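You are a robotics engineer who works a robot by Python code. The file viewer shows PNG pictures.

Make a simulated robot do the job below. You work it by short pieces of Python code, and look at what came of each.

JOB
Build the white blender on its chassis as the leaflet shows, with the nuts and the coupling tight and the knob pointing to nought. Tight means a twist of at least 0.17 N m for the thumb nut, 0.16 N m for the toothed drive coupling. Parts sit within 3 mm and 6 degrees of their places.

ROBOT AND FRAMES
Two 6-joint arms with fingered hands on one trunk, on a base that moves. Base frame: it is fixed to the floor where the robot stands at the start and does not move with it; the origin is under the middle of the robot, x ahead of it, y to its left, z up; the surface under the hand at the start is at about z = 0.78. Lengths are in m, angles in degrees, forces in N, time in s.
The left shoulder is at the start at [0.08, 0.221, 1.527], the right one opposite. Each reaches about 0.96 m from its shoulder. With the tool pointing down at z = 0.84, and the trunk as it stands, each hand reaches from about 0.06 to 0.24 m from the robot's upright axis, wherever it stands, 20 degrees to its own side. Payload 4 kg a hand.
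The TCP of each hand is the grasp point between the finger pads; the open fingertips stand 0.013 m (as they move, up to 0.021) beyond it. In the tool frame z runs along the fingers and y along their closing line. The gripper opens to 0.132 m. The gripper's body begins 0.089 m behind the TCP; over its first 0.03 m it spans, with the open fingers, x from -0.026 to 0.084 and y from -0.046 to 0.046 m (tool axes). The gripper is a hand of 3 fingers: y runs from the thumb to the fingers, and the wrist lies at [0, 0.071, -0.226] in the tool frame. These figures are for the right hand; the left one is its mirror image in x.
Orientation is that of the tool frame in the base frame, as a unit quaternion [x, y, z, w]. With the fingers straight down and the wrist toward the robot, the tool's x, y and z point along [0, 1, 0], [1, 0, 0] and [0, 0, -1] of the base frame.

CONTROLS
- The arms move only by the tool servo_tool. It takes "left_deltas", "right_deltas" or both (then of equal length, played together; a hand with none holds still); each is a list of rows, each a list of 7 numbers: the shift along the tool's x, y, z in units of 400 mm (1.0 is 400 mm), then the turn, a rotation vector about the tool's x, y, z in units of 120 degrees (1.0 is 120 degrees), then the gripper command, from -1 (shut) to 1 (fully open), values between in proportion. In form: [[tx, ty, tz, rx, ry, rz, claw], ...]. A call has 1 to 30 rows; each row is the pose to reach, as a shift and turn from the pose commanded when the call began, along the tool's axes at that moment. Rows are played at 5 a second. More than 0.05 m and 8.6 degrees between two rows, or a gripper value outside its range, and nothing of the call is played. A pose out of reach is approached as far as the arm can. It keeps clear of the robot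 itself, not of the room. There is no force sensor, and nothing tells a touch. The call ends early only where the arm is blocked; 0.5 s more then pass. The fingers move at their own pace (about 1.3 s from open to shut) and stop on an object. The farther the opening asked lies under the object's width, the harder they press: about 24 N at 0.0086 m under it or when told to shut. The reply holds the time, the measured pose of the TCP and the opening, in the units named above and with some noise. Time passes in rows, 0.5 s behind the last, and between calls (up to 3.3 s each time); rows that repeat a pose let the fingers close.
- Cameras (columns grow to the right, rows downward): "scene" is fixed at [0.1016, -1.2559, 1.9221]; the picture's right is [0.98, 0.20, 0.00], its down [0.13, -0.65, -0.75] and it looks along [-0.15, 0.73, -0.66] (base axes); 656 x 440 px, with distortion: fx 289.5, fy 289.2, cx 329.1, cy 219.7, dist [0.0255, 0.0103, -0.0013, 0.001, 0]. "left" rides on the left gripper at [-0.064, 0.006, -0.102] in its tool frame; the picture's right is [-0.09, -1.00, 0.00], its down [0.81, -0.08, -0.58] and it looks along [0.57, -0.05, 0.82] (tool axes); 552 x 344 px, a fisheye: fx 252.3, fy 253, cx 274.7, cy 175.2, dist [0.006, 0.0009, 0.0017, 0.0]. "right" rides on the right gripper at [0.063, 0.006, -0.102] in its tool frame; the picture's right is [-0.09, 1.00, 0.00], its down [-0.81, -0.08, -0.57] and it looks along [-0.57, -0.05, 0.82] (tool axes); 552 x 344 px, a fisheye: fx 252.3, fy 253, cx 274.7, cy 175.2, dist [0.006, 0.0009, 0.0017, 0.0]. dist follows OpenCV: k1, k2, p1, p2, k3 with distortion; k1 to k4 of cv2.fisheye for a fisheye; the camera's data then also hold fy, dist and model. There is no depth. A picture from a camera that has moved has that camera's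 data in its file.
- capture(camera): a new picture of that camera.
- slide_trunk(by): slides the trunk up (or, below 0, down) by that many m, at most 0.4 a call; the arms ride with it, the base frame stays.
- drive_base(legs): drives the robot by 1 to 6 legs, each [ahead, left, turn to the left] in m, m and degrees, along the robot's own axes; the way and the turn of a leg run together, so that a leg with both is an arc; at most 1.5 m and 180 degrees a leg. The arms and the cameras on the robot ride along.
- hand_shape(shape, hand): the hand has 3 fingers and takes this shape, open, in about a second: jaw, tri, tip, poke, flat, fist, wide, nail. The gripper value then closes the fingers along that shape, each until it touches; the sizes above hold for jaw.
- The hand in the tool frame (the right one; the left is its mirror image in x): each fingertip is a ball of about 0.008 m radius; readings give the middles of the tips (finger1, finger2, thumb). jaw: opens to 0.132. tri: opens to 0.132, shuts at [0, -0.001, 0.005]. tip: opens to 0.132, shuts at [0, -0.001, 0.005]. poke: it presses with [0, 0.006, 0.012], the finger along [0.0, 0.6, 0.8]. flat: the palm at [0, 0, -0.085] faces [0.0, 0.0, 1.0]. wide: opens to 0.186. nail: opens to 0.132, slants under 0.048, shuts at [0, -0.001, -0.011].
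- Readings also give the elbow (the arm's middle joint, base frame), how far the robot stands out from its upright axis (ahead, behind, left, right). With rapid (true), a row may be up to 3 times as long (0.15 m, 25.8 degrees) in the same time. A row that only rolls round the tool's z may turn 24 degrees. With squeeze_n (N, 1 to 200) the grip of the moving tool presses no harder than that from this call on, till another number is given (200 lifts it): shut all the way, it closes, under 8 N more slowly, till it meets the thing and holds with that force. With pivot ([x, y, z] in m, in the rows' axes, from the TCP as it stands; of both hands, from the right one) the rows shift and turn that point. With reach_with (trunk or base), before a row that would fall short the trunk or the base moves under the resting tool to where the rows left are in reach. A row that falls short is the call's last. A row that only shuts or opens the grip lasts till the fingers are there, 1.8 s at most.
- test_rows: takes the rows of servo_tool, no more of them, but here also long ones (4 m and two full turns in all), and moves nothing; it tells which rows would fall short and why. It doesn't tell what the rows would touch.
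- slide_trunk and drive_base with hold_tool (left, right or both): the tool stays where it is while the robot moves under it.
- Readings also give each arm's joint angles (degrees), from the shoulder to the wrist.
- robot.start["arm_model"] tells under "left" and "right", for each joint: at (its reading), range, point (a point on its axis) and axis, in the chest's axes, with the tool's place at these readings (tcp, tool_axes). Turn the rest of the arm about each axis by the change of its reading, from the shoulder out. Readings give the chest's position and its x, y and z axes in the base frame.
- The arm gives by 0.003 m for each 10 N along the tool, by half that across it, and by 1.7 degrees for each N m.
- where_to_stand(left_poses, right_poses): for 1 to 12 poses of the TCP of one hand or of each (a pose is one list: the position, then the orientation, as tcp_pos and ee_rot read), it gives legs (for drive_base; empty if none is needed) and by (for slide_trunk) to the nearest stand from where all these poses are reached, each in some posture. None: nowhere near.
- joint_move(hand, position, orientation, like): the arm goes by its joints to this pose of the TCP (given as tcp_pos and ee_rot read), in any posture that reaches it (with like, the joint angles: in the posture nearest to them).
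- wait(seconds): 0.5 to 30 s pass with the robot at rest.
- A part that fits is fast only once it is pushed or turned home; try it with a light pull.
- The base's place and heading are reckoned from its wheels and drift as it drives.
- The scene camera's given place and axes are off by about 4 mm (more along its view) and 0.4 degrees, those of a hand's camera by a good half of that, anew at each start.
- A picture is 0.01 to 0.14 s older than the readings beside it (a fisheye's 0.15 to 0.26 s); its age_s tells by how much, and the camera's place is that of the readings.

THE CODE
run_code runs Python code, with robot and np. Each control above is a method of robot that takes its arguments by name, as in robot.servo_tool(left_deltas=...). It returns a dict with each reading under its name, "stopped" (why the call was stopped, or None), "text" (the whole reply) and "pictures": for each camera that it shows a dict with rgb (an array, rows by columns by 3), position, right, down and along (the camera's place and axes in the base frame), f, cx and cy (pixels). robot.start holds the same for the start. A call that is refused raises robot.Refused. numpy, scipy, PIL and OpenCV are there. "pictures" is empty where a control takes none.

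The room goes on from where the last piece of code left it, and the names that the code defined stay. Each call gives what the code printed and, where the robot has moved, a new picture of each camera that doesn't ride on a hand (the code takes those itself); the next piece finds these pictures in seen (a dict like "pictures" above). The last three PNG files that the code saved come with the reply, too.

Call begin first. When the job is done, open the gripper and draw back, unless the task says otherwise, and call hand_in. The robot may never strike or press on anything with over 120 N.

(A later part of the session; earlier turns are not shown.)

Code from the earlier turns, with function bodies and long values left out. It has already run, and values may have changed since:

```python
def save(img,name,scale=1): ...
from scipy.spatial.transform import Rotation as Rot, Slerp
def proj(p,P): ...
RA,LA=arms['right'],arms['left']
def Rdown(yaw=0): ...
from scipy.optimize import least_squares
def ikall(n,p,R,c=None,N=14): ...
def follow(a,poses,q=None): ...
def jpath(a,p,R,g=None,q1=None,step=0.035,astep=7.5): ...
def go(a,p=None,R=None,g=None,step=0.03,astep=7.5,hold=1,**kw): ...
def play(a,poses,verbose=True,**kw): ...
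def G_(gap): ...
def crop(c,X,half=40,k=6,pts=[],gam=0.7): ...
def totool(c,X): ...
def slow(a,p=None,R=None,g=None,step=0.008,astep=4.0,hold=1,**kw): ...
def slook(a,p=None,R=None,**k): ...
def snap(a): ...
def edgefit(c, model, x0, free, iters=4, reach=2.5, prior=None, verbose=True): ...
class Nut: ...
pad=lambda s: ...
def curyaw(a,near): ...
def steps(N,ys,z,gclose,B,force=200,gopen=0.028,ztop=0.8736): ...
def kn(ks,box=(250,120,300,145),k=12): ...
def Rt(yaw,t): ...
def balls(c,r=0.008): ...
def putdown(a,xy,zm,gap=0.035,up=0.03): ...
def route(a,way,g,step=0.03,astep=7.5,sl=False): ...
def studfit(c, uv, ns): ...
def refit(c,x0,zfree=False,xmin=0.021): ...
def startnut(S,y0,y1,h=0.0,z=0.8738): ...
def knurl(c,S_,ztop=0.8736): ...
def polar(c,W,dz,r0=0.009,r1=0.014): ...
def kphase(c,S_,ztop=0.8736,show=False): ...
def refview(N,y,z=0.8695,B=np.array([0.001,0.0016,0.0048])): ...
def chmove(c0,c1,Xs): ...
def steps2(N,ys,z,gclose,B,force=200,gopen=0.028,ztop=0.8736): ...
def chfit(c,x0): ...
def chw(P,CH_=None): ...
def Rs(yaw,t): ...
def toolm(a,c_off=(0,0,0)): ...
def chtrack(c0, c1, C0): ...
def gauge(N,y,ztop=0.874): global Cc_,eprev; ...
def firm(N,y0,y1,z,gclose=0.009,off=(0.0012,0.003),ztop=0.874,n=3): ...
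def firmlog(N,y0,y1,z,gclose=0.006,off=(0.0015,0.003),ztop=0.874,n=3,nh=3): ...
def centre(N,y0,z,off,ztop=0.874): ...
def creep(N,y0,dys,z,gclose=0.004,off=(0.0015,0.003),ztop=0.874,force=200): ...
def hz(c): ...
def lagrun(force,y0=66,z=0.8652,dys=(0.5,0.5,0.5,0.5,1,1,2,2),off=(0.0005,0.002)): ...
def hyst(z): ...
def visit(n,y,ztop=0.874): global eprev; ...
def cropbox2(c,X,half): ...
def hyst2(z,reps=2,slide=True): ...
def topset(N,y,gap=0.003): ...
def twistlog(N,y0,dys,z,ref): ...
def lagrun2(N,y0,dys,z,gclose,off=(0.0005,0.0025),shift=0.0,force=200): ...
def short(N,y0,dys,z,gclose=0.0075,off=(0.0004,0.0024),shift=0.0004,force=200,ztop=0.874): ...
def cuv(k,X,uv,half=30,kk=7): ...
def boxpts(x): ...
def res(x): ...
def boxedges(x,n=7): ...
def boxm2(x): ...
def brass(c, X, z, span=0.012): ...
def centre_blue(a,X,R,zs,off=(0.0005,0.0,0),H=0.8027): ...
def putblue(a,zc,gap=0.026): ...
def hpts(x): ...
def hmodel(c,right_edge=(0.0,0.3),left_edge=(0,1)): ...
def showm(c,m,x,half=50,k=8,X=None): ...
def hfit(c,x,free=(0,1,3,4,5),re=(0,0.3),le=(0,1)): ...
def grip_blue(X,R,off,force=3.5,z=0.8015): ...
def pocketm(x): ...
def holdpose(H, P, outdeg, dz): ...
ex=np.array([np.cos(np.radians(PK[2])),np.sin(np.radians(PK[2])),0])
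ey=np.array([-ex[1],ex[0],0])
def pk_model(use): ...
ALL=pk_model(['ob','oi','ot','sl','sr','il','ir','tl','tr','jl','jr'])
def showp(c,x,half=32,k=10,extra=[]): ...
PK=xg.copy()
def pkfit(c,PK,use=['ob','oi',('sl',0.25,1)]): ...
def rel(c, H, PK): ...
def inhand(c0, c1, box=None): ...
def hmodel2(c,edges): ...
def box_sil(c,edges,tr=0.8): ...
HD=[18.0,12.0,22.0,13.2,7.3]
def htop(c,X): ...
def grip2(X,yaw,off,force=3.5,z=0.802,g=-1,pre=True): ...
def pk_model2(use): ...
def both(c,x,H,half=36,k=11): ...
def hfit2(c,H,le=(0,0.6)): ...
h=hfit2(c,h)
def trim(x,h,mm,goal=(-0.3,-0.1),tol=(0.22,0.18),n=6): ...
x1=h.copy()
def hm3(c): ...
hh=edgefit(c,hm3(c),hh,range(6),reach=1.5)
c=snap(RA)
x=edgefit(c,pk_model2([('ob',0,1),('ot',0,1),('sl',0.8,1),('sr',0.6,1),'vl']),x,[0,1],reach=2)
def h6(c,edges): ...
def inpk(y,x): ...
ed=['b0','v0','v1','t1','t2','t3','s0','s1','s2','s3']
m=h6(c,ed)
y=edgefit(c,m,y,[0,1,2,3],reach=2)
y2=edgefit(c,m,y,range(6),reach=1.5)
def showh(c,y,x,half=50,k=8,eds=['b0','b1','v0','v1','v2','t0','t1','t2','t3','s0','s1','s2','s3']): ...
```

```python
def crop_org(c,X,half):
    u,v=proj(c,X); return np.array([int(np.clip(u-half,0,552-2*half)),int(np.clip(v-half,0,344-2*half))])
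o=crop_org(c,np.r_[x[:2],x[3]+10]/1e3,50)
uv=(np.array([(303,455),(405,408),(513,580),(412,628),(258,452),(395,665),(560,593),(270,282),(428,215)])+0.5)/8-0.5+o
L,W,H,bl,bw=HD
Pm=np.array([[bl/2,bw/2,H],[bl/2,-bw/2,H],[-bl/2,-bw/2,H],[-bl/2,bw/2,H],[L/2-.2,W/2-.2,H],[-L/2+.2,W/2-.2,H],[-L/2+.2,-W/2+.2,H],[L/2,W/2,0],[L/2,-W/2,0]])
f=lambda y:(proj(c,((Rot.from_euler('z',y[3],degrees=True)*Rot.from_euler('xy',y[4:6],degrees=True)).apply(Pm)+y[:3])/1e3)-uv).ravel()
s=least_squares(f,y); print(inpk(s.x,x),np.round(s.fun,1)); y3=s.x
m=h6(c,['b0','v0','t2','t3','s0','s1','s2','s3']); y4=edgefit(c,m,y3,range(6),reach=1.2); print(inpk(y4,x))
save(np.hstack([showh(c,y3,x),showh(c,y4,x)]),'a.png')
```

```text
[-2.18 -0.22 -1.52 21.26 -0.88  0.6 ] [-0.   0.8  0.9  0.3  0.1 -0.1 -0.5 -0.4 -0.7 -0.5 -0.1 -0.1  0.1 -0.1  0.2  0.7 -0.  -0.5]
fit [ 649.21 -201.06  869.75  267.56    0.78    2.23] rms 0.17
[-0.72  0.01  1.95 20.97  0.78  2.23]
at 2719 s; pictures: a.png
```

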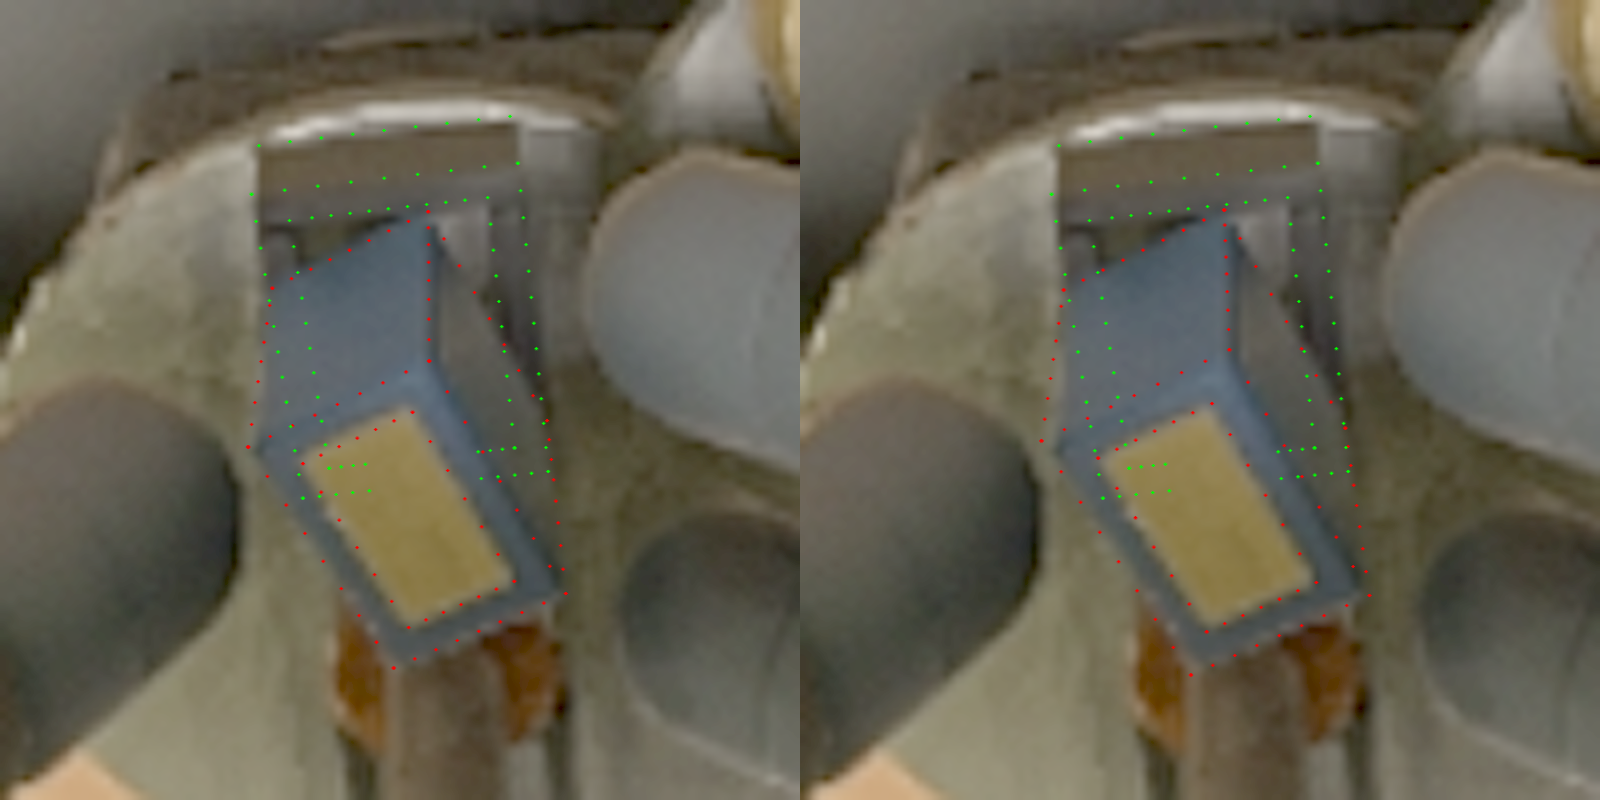

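```python
PK[:2]=x[:2]
def attool(x,out,left,z,dyaw=0):
    R=Rdown(x[2]-90+dyaw); e1=np.array([np.cos(np.radians(x[2])),np.sin(np.radians(x[2])),0]); e2=np.array([-e1[1],e1[0],0])
    return np.r_[x[:2]/1e3,z]+e1*out/1e3+e2*left/1e3,R
p,R=attool(PK,3.0,-0.4,0.884); print(p,RA.p)
play(RA,[(RA.p,RA.R,G_(0.0235))]*2,verbose=False)
slow(RA,np.r_[p[:2],RA.p[2]],R,step=0.002,hold=1,verbose=False); slow(RA,p,R,step=0.002,hold=3); c=snap(RA)
mm2=pk_model2([('ob',0,1),('ot',0,0.8),'vl'])
x=edgefit(c,mm2,PK,[0,1],reach=2); print('pocket in tool',np.round(totool(c,x[[0,1,3]]/1e3)*1e3,2)); print(RA.tips)
save(np.hstack([crop(c,np.r_[x[:2],x[3]+10]/1e3,50,8,gam=0.5),showh(c,y,x)]),'a.png')
```

```text
[ 0.6474 -0.2043  0.884 ] [ 0.6488 -0.2016  0.8916]
right t=2723.0 pos=[ 0.6519 -0.2086  0.8858] err(mm)=[ 4.5 -4.3  1.8] roterr=[-0.2 -0.1 -0.2] gap=0.0223 q=[10.6, -9.0, 0.0, 96.7, -11.3, -48.8, -162.4]
fit [ 649.15 -201.91  246.59  867.8    19.1    13.15    2.2     8.9 ] rms 0.28
pocket in tool [-2.92 -0.7  16.2 ]
[[ 0.0121  0.0193  0.0046]
 [-0.0123  0.0192  0.0058]
 [ 0.0004 -0.0213  0.0038]]
at 2723 s; pictures: scene, a.png
```

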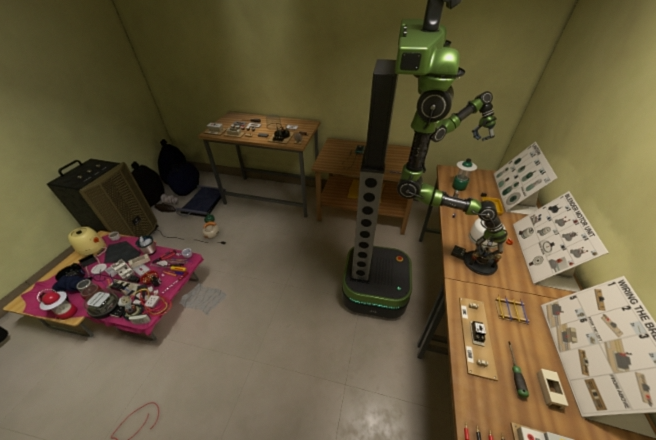

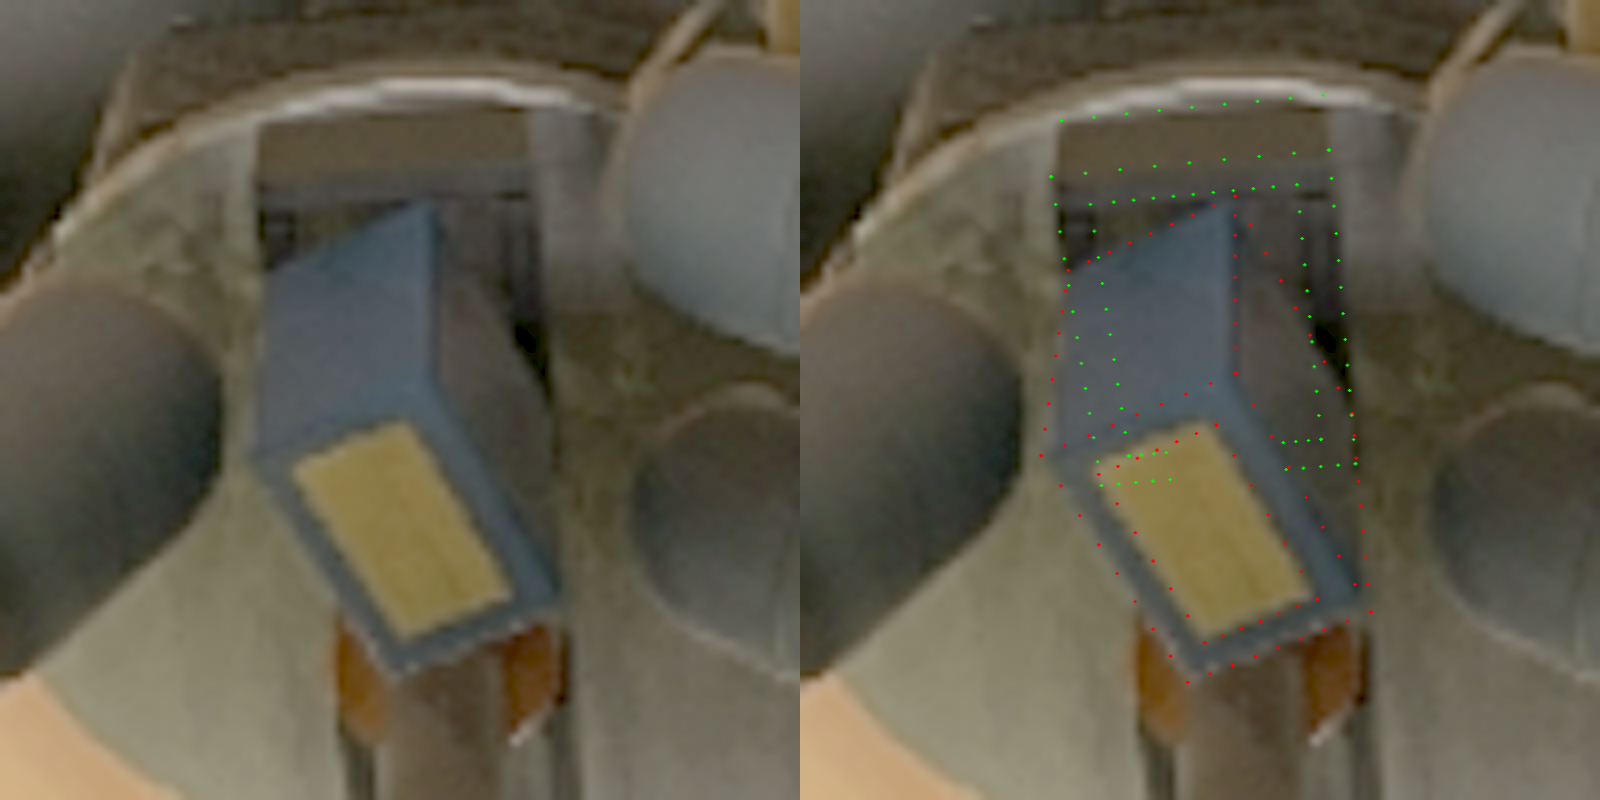

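```python
cs=[]
for g in (0.018,0.0145,0.011):
    play(RA,[(RA.p,RA.R,G_(g))]*3,verbose=False); cs.append(snap(RA)); print(RA.gap,RA.tips.tolist())
save(np.hstack([crop(k,np.r_[x[:2],x[3]+10]/1e3,45,6,gam=0.5) for k in cs]),'a.png')
```

```text
0.0184 [[0.0119, 0.0173, 0.0054], [-0.0123, 0.0164, 0.0046], [0.0, -0.0181, 0.0036]]
0.0158 [[0.0119, 0.016, 0.005], [-0.0132, 0.0148, 0.0048], [0.0001, -0.0156, 0.0031]]
0.0129 [[0.0121, 0.0124, 0.0042], [-0.0117, 0.013, 0.0054], [0.0005, -0.012, 0.0032]]
at 2727 s; pictures: scene, a.png
```

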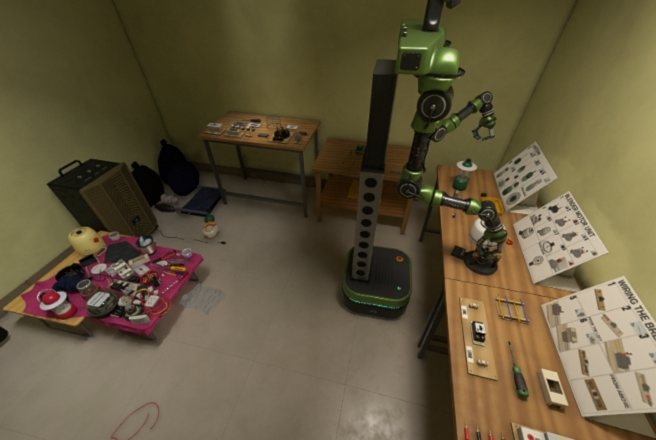

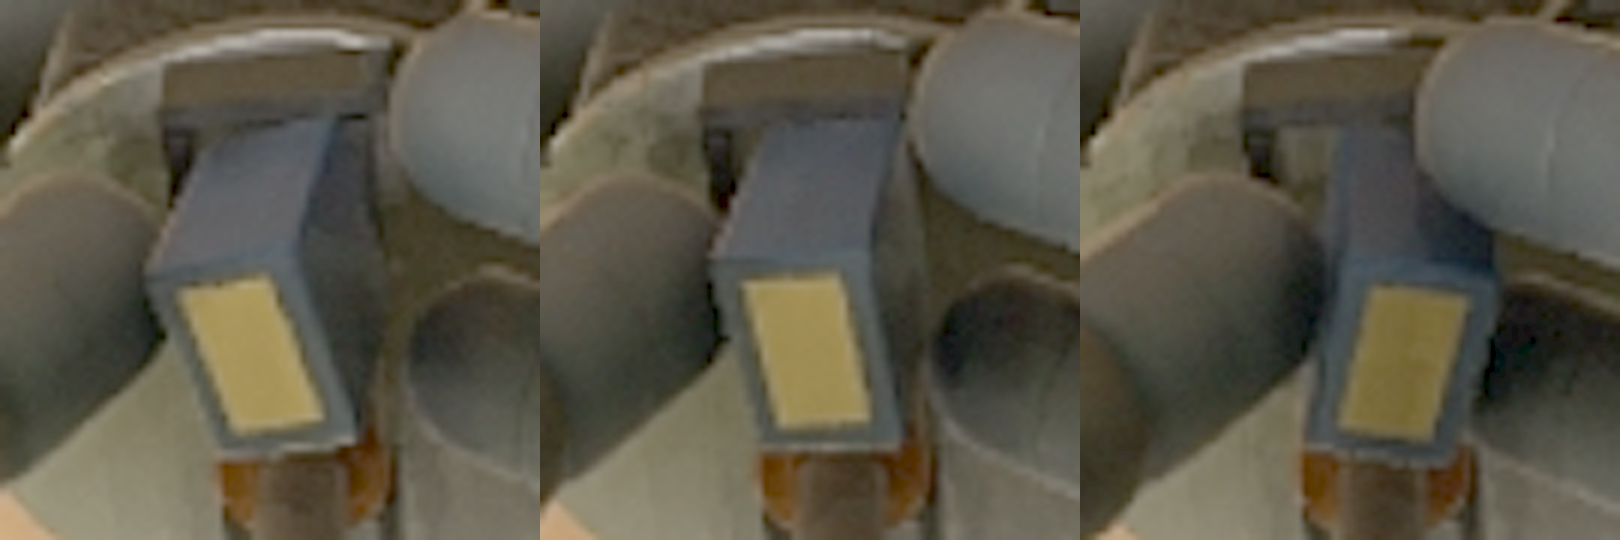

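```python
c=cs[-1]
def brass_fit(c,y,free=(0,1,3),edges=['s0','s1','s2','s3','t2']):
    m=h6(c,edges); y=edgefit(c,m,y,[0,1,3],reach=4,verbose=False); return edgefit(c,m,y,list(free),reach=2)
x=edgefit(c,pk_model2([('ob',0.4,1),('ot',0.4,1),'vl']),x,[0,1],reach=2)
yy=np.r_[x[0],x[1],x[3],x[2]-13,0,0]; yy[:2]-=ey[:2]*2.5+ex[:2]*1
ya=brass_fit(c,yy); print(inpk(ya,x))
yb=edgefit(c,h6(c,['s0','s1','s2','s3','t2','v0']),ya,[0,1,3,4,5],reach=2); print(inpk(yb,x))
c2=cs[1]; yy=np.r_[x[0],x[1],x[3]-1,x[2]+2,-12,0]; yy[:2]-=ey[:2]*2+ex[:2]*1
yc=brass_fit(c2,yy); yc=edgefit(c2,h6(c2,['s0','s1','s2','s3','t2','v0','b0','v1']),yc,[0,1,3,4,5],reach=3); print(inpk(yc,x))
save(np.hstack([showh(c2,yc,x),showh(c,yb,x)]),'a.png')
```

```text
fit [ 649.29 -201.73  246.59  867.8    19.1    13.15    2.2     8.9 ] rms 0.24
fit [ 646.48 -199.5   867.8   228.96    0.      0.  ] rms 0.4
[ -0.92  -3.46   0.   -17.63   0.     0.  ]
fit [ 648.73 -199.47  867.8   227.65    4.31    4.24] rms 0.24
[ -1.85  -1.42   0.   -18.94   4.31   4.24]
fit [ 645.64 -199.74  866.8   249.73  -12.      0.  ] rms 0.41
fit [ 647.03 -199.82  866.8   251.27   -8.35    2.25] rms 0.37
[-0.85 -2.83 -1.    4.69 -8.35  2.25]
at 2727 s; pictures: a.png
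```

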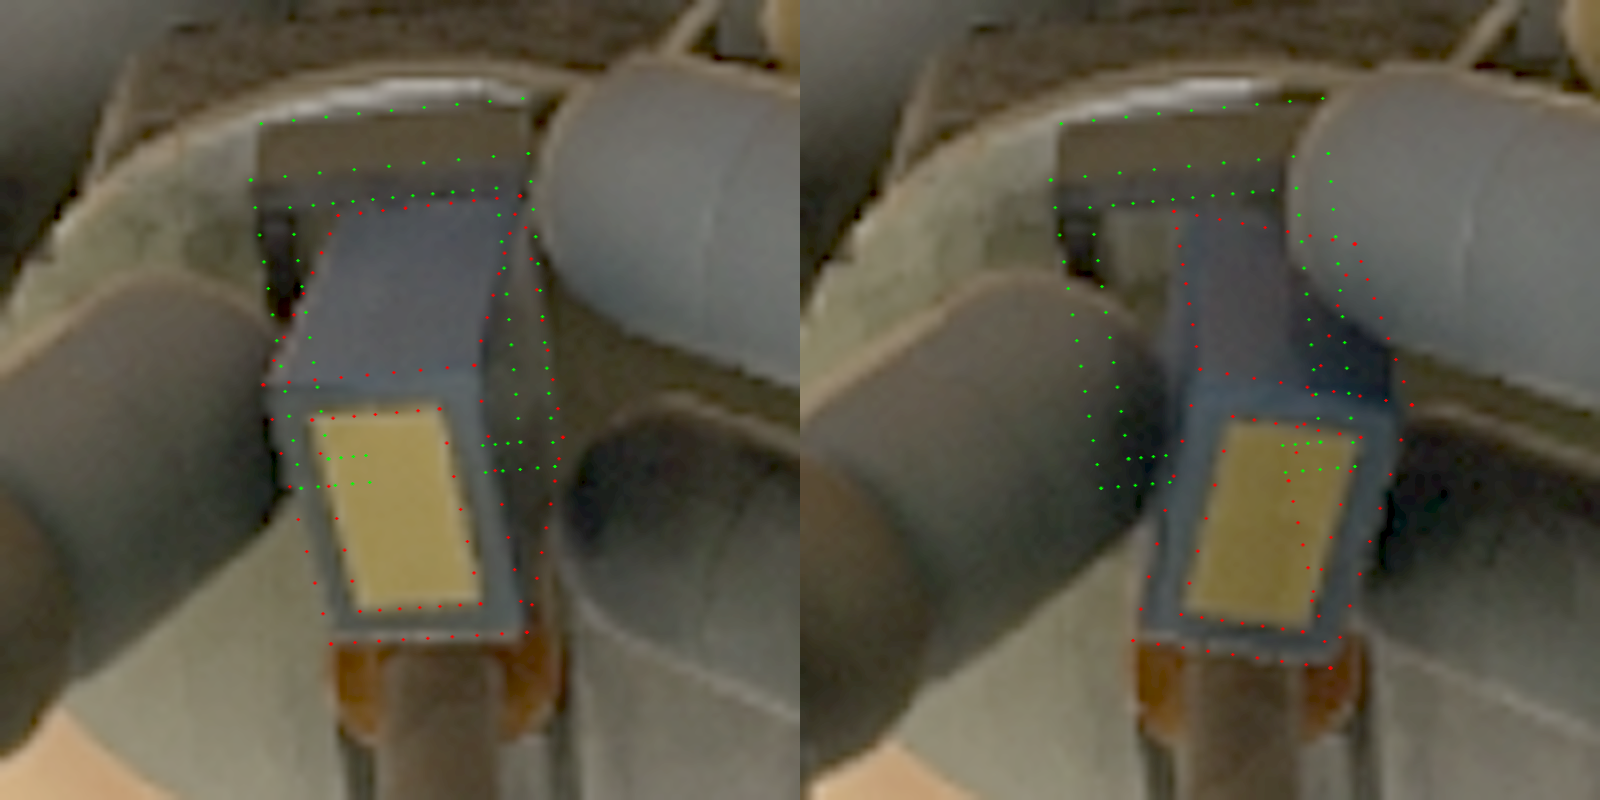

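```python
ctr=np.r_[(ya[:2]+yb[:2])/2/1e3,RA.p[2]]; tgt=np.r_[x[:2]/1e3,RA.p[2]]-ey*0.0005
Rz=Rot.from_euler('z',6.5,degrees=True); p=tgt+Rz.apply(RA.p-ctr); R=Rz*RA.R; print(follow(RA,[(p,R,0)]))
slow(RA,p,R,step=0.001,astep=2,hold=2); c0=snap(RA); print(RA.gap,RA.tips.tolist())
play(RA,[(RA.p,RA.R,G_(0.019))]*3,verbose=False); c1=snap(RA); print(RA.gap,RA.tips.tolist())
save(np.hstack([crop(k,np.r_[x[:2],x[3]+10]/1e3,45,8,gam=0.5) for k in (c0,c1)]),'a.png')
```

```text
('fail', 0, 1, array([  11.,   -9.,   97.,  -11.,  -49., -162.]))
NOT MOVED ('fail', 5, 6, array([  12.,   -9.,   97.,   -5.,  -48., -172.]))
0.0129 [[0.0121, 0.0124, 0.0042], [-0.0117, 0.013, 0.0054], [0.0005, -0.012, 0.0032]]
0.0187 [[0.0116, 0.0174, 0.0049], [-0.0127, 0.016, 0.0053], [0.0002, -0.0183, 0.0049]]
at 2728 s; pictures: scene, a.png
```

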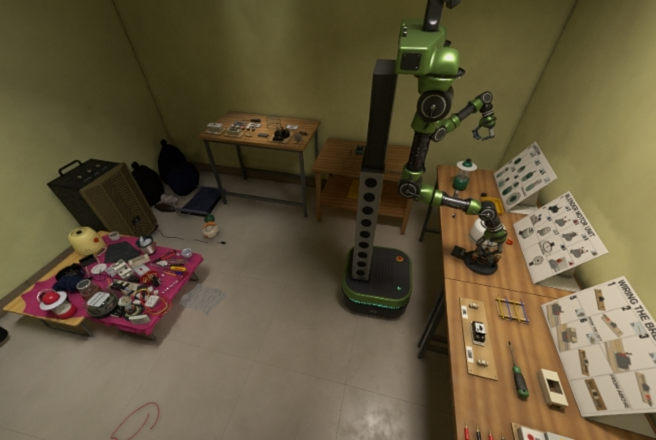

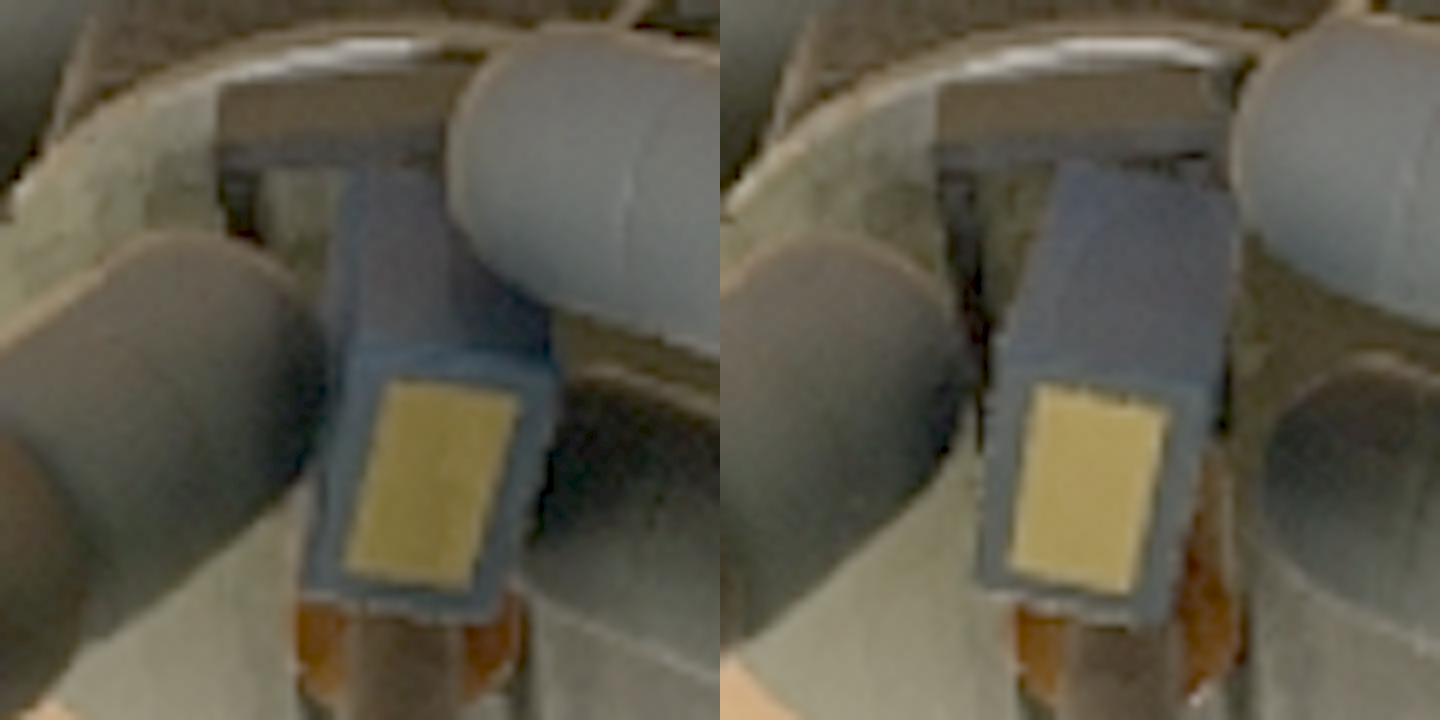

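```python
play(RA,[(RA.p,RA.R,G_(0.024))]*3,verbose=False); c=snap(RA)
yy=np.r_[x[0],x[1],x[3],x[2]-15,0,0]; yy[:2]-=ey[:2]*2.5+ex[:2]*1
ya=brass_fit(c,yy); yb=edgefit(c,h6(c,['s0','s1','s2','s3','t2','v0','b0','v1']),ya,[0,1,3,4,5],reach=2); print(inpk(ya,x),inpk(yb,x))
slow(RA,RA.p+[0,0,0.055],step=0.005,hold=2); c2=snap(RA)
save(np.hstack([showh(c,yb,x),showh(c2,yb,x)]),'a.png')
for z in (0.88,0.945,1.0):
  for yw in (175,183,195,215):
    print(z,yw,[np.round(s) for s in ikall('right',np.r_[PK[:2]/1e3,z],Rdown(yw))])
```

```text
fit [ 647.74 -199.28  867.8   232.33    0.      0.  ] rms 0.28
fit [ 647.42 -200.14  867.8   234.99    0.23   -2.51] rms 0.35
[ -1.63  -2.4    0.   -14.26   0.     0.  ] [ -0.72  -2.35   0.   -11.59   0.23  -2.51]
right t=2732.0 pos=[ 0.6536 -0.206   0.9384] err(mm)=[ 6.2 -1.7 -0.6] roterr=[-0.1 -0.1 -0.2] gap=0.0245 q=[10.7, -9.6, 0.0, 106.3, -9.9, -57.7, -164.6]
0.88 175 [array([ 14.,  -9.,  96.,   7., -47., 169.])]
0.88 183 [array([ 15.,  -9.,  96.,  15., -49., 156.])]
0.88 195 [array([ 18.,  -8.,  95.,  25., -54., 139.]), array([  18.,   -8.,   95., -155.,   54.,  -41.])]
0.88 215 [array([ 21.,  -5.,  92.,  35., -66., 116.]), array([  21.,   -5.,   92., -145.,   66.,  -64.])]
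0.945 175 [array([ 14., -10., 108.,   6., -58., 170.])]
0.945 183 [array([ 15., -10., 107.,  13., -60., 159.])]
0.945 195 [array([  18.,   -9.,  106., -158.,   64.,  -36.]), array([ 18.,  -9., 106.,  22., -64., 144.])]
0.945 215 [array([ 21.,  -6., 104.,  33., -75., 122.]), array([  21.,   -6.,  104., -147.,   75.,  -58.])]
1.0 175 [array([ 14.,  -9., 116.,   6., -67., 171.])]
1.0 183 [array([ 15.,  -9., 116.,  12., -69., 161.])]
1.0 195 [array([ 18.,  -8., 115.,  21., -73., 148.]), array([  18.,   -8.,  115., -159.,   73.,  -32.])]
1.0 215 [array([  21.,   -5.,  112., -148.,   83.,  -53.]), array([ 21.,  -5., 112.,  32., -83., 127.])]
at 2732 s; pictures: scene, a.png
```

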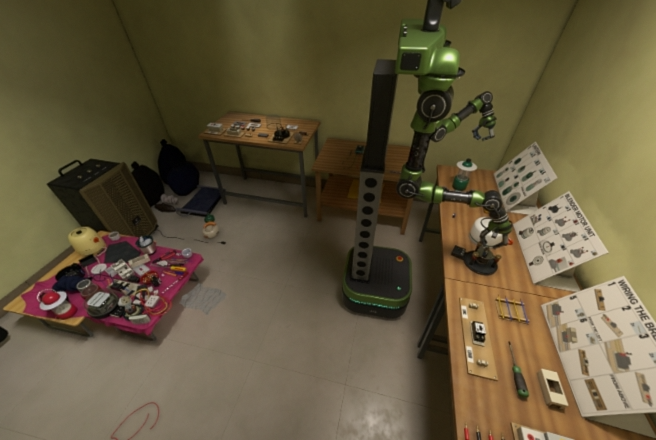

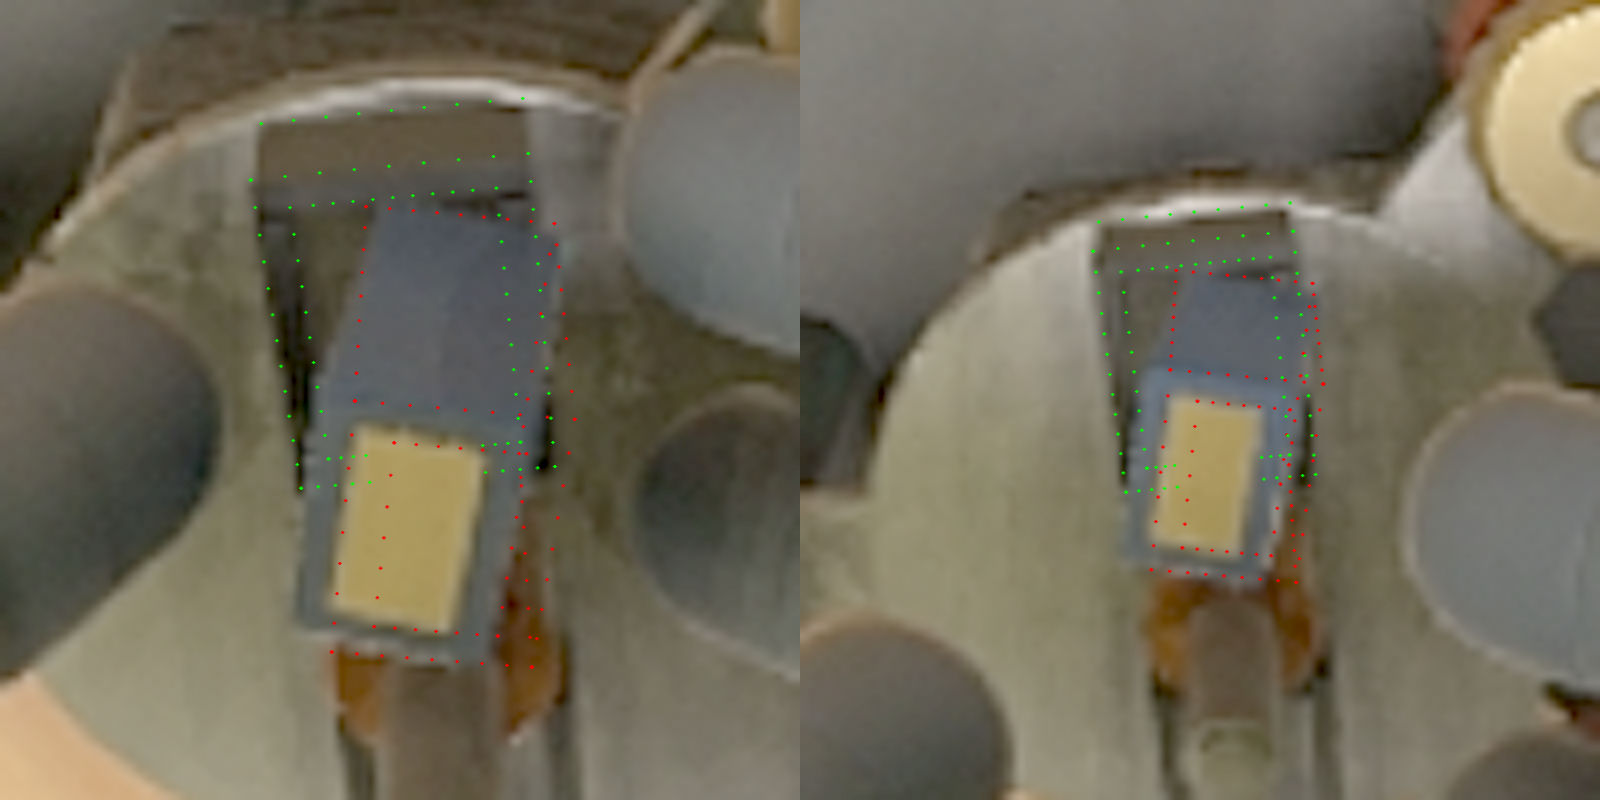

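```python
go(RA,[0.63,-0.2,1.01],Rdown(153),verbose=False)
ps=jpath(RA,[0.63,-0.2,1.01],Rdown(185),q1=[s for s in ikall('right',[0.63,-0.2,1.01],Rdown(185),N=30) if s[4]<0][0])
P=np.array([p for p,_,_ in ps]); camp=np.array([p+R.apply([0.09,0,-0.11]) for p,R,_ in ps]); print(len(ps),camp.min(0),camp.max(0),follow(RA,ps))
```

```text
jpath 45 q1 [ 16. -11. 120.  14. -71. 159.] min [ 0.63   -0.2945  1.01  ] max [ 0.7673 -0.1346  1.1197]
45 [ 0.5685 -0.2909  1.0737] [ 0.7174 -0.1115  1.1879] ('ok', np.float64(13.2), array([ 16., -11., 120.,  14., -71., 159.]))
at 2733 s; pictures: scene
```

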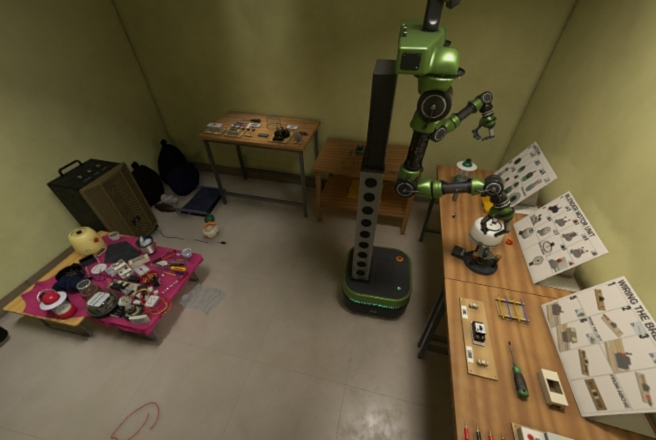

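```python
ok=play(RA,ps+[ps[-1]]*2)
def pinchpose(x,z,th=26.0,out=0.0,left=0.0,free=1):
    # tool pose with the midpoint of thumb and the pinching finger over the pocket's centre; free=1: finger1 is the idle one
    e1=np.array([np.cos(np.radians(x[2])),np.sin(np.radians(x[2])),0]); e2=np.array([-e1[1],e1[0],0])
    R=Rdown(x[2]-90+th) if free==1 else Rdown(x[2]+90-th)
    return np.r_[x[:2]/1e3,z]+(e1*out+e2*left)/1e3-R.apply([-0.006*free if free==1 else 0.006,-0.0002,0]),R
if ok:
    p,R=pinchpose(PK,0.94); c=slook(RA,p,R,step=0.01)
    save(showh(c,yb,x,60,8),'a.png')
```

```text
right t=2742.9 pos=[ 0.6366 -0.2016  1.0095] err(mm)=[ 6.6 -1.6 -0.5] roterr=[-0.  -0.   0.1] gap=0.0245 q=[16.6, -10.6, 0.0, 119.2, 14.3, -71.0, 158.5]
right t=2745.4 pos=[ 0.6537 -0.2087  0.9407] err(mm)=[ 4.7 -1.   0.7] roterr=[-0.1 -0.4  0. ] gap=0.0245 q=[16.8, -9.2, 0.0, 106.3, 14.4, -59.1, 157.6]
at 2745 s; pictures: scene, a.png
```

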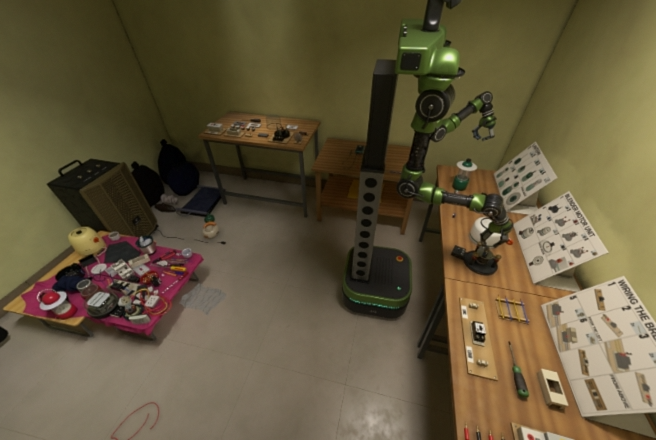

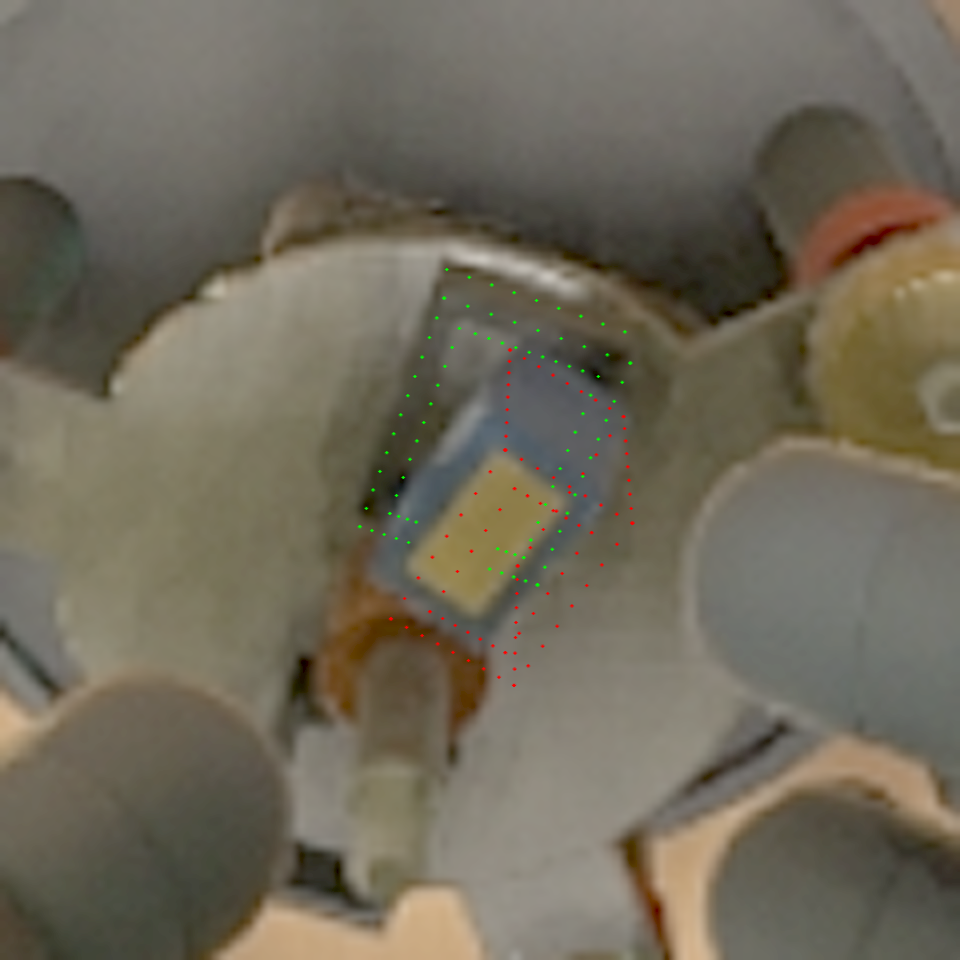

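```python
p,R=pinchpose(PK,0.886); c=slook(RA,p,R,step=0.004)
mm3=pk_model2([('ob',0.2,1),('ot',0.3,1),('sl',0.4,1)])
x=edgefit(c,mm3,PK,[0,1],reach=2.5); 
yy=np.r_[x[0],x[1],x[3]-0.5,x[2]-14,-7,0]; yy[:2]-=ey[:2]*2.8+ex[:2]*1
ya=brass_fit(c,yy); yb=edgefit(c,h6(c,['s0','s1','s2','s3','t2','t1','b0','v3']),ya,[0,1,3,4,5],reach=2); print(inpk(ya,x),inpk(yb,x))
save(np.hstack([crop(c,np.r_[x[:2],x[3]+10]/1e3,50,8,gam=0.5),showh(c,yb,x)]),'a.png'); print(RA.tips)
```

```text
right t=2749.1 pos=[ 0.6544 -0.2105  0.886 ] err(mm)=[ 5.4 -2.8  0. ] roterr=[-0.1 -0.4  0. ] gap=0.0245 q=[16.8, -8.6, 0.0, 96.7, 16.1, -50.4, 154.7]
fit [ 648.96 -202.83  246.59  867.8    19.1    13.15    2.2     8.9 ] rms 0.54
fit [ 647.4  -199.93  867.3   230.53   -7.      0.  ] rms 0.16
fit [ 646.75 -200.42  867.3   231.89   -7.8    -2.02] rms 0.24
[ -2.04  -2.58  -0.5  -16.06  -7.     0.  ] [ -1.34  -2.98  -0.5  -14.69  -7.8   -2.02]
[[ 0.0121  0.0203  0.0046]
 [-0.0114  0.0202  0.0049]
 [ 0.0002 -0.0212  0.0037]]
at 2749 s; pictures: scene, a.png
```

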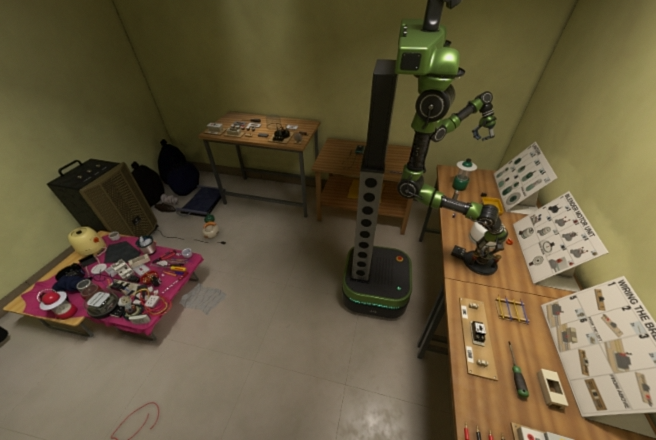

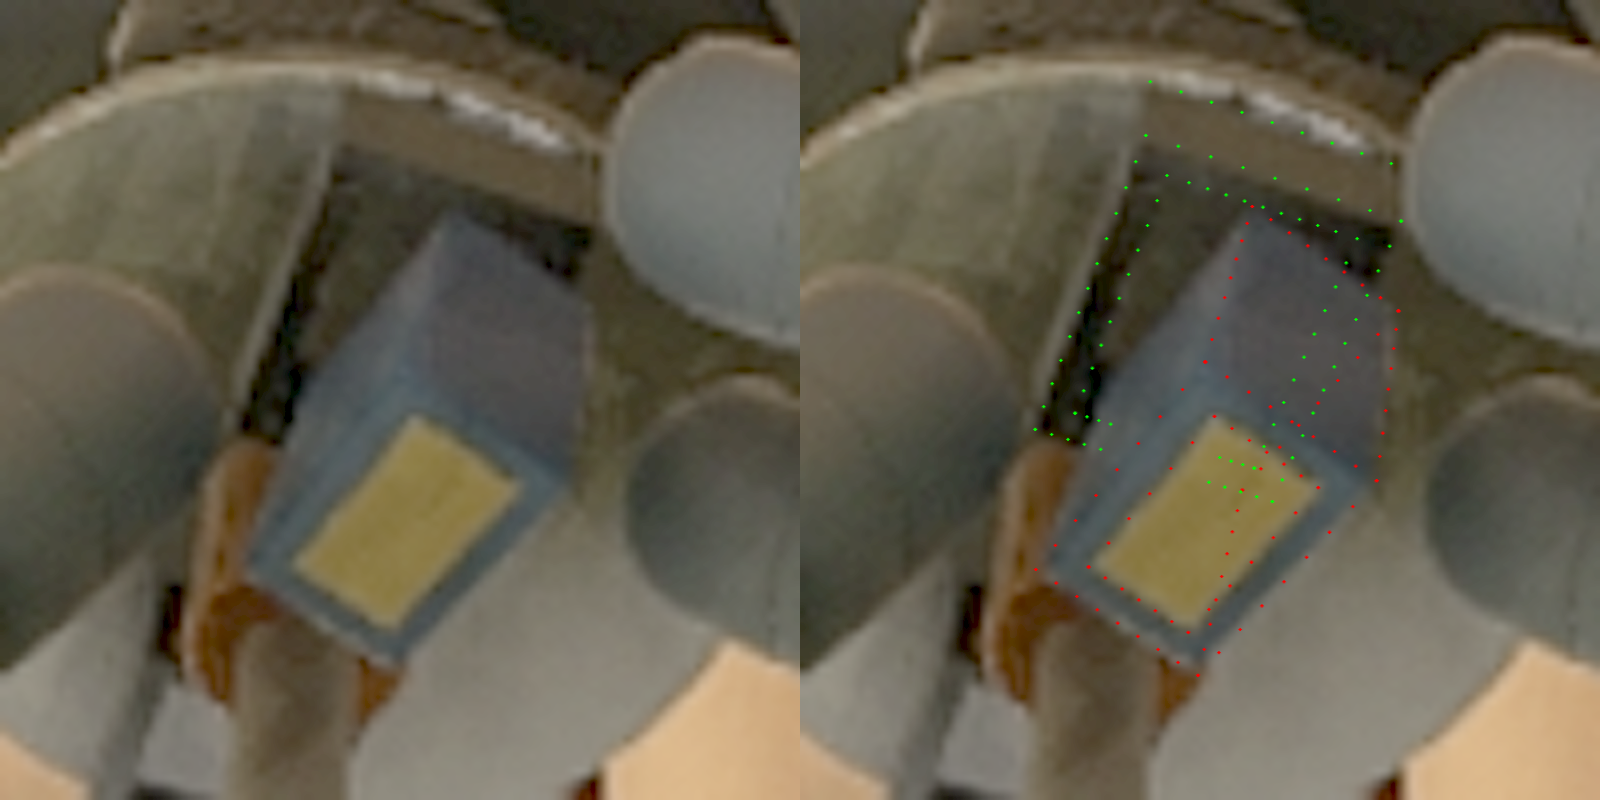

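```python
cs=[]
for g in (0.017,0.012,0.007):
    play(RA,[(RA.p,RA.R,G_(g))]*3,verbose=False); cs.append(snap(RA)); print(RA.gap,RA.tips.tolist())
save(np.hstack([crop(k,np.r_[x[:2],x[3]+10]/1e3,45,6,gam=0.5) for k in cs]),'a.png')
```

```text
0.0157 [[0.0121, 0.0171, 0.006], [-0.0116, 0.016, 0.0048], [-0.0006, -0.0167, 0.0039]]
0.0122 [[0.0125, 0.0138, 0.0047], [-0.0125, 0.014, 0.0048], [-0.0008, -0.015, 0.0043]]
0.0091 [[0.0115, 0.01, 0.0041], [-0.0119, 0.0104, 0.0042], [0.0, -0.0114, 0.0037]]
at 2753 s; pictures: scene, a.png
```

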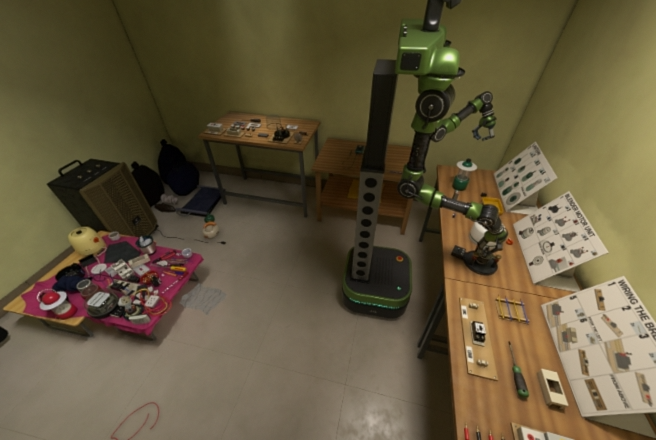

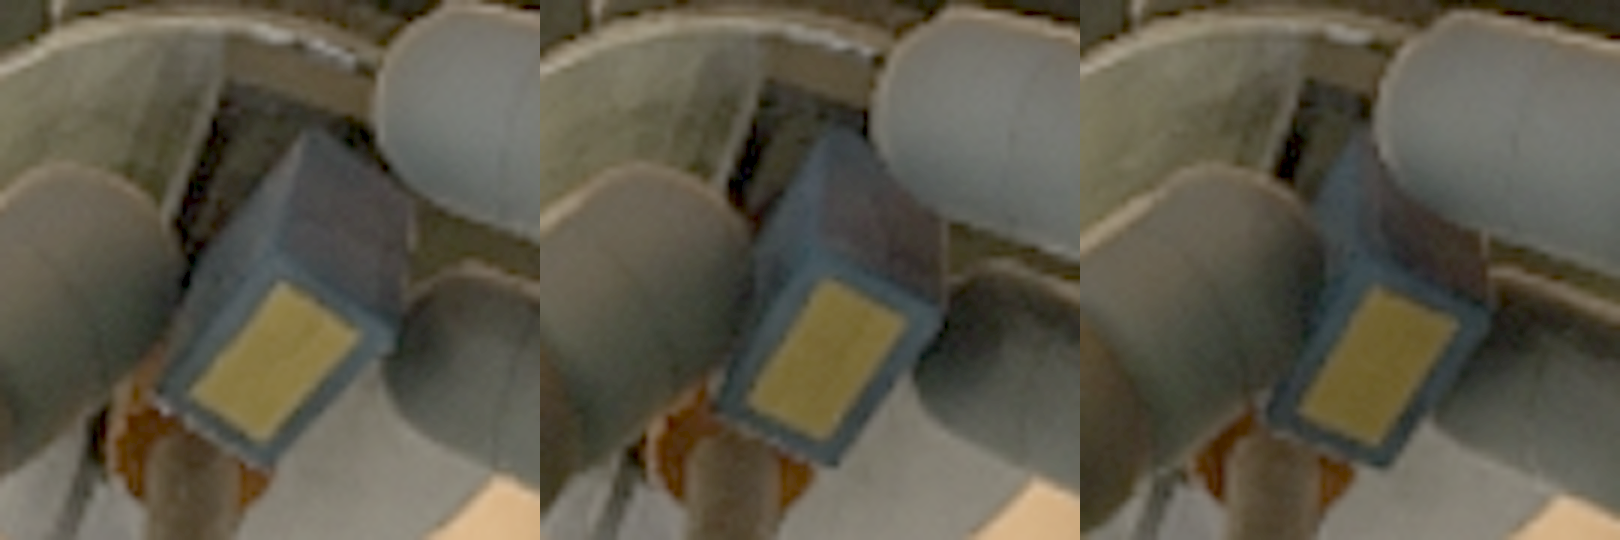

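```python
c=cs[-1]
x0=x.copy(); x0[:2]-=ex[:2]*0.8
mm3=pk_model2([('ot',0.1,1),('sl',0.1,1)]); x=edgefit(cs[0],pk_model2([('ot',0.2,1),('sl',0.3,1)]),x0,[0,1],reach=1.5)
yy=np.r_[x[0],x[1],x[3],x[2]-5,-2,0]; yy[:2]-=ey[:2]*1.5+ex[:2]*1.5
ya=brass_fit(c,yy); yb=edgefit(c,h6(c,['s0','s1','s2','s3','t2','t1','v0']),ya,[0,1,3,4,5],reach=2); print(inpk(ya,x),inpk(yb,x))
save(np.hstack([crop(c,np.r_[x[:2],x[3]+10]/1e3,40,10,gam=0.4),showh(c,yb,x,40,10,['b0','b3','v0','v1','v3','t0','t1','t2','t3','s0','s1','s2','s3'])]),'a.png')
```

```text
fit [ 649.11 -202.41  246.59  867.8    19.1    13.15    2.2     8.9 ] rms 0.13
fit [ 647.01 -201.33  867.8   239.48   -2.      0.  ] rms 0.28
fit [ 646.53 -201.08  867.8   238.97   -3.66   -0.12] rms 0.34
[-0.15 -2.36  0.   -7.1  -2.    0.  ] [-0.2  -2.9   0.   -7.61 -3.66 -0.12]
at 2753 s; pictures: a.png
```

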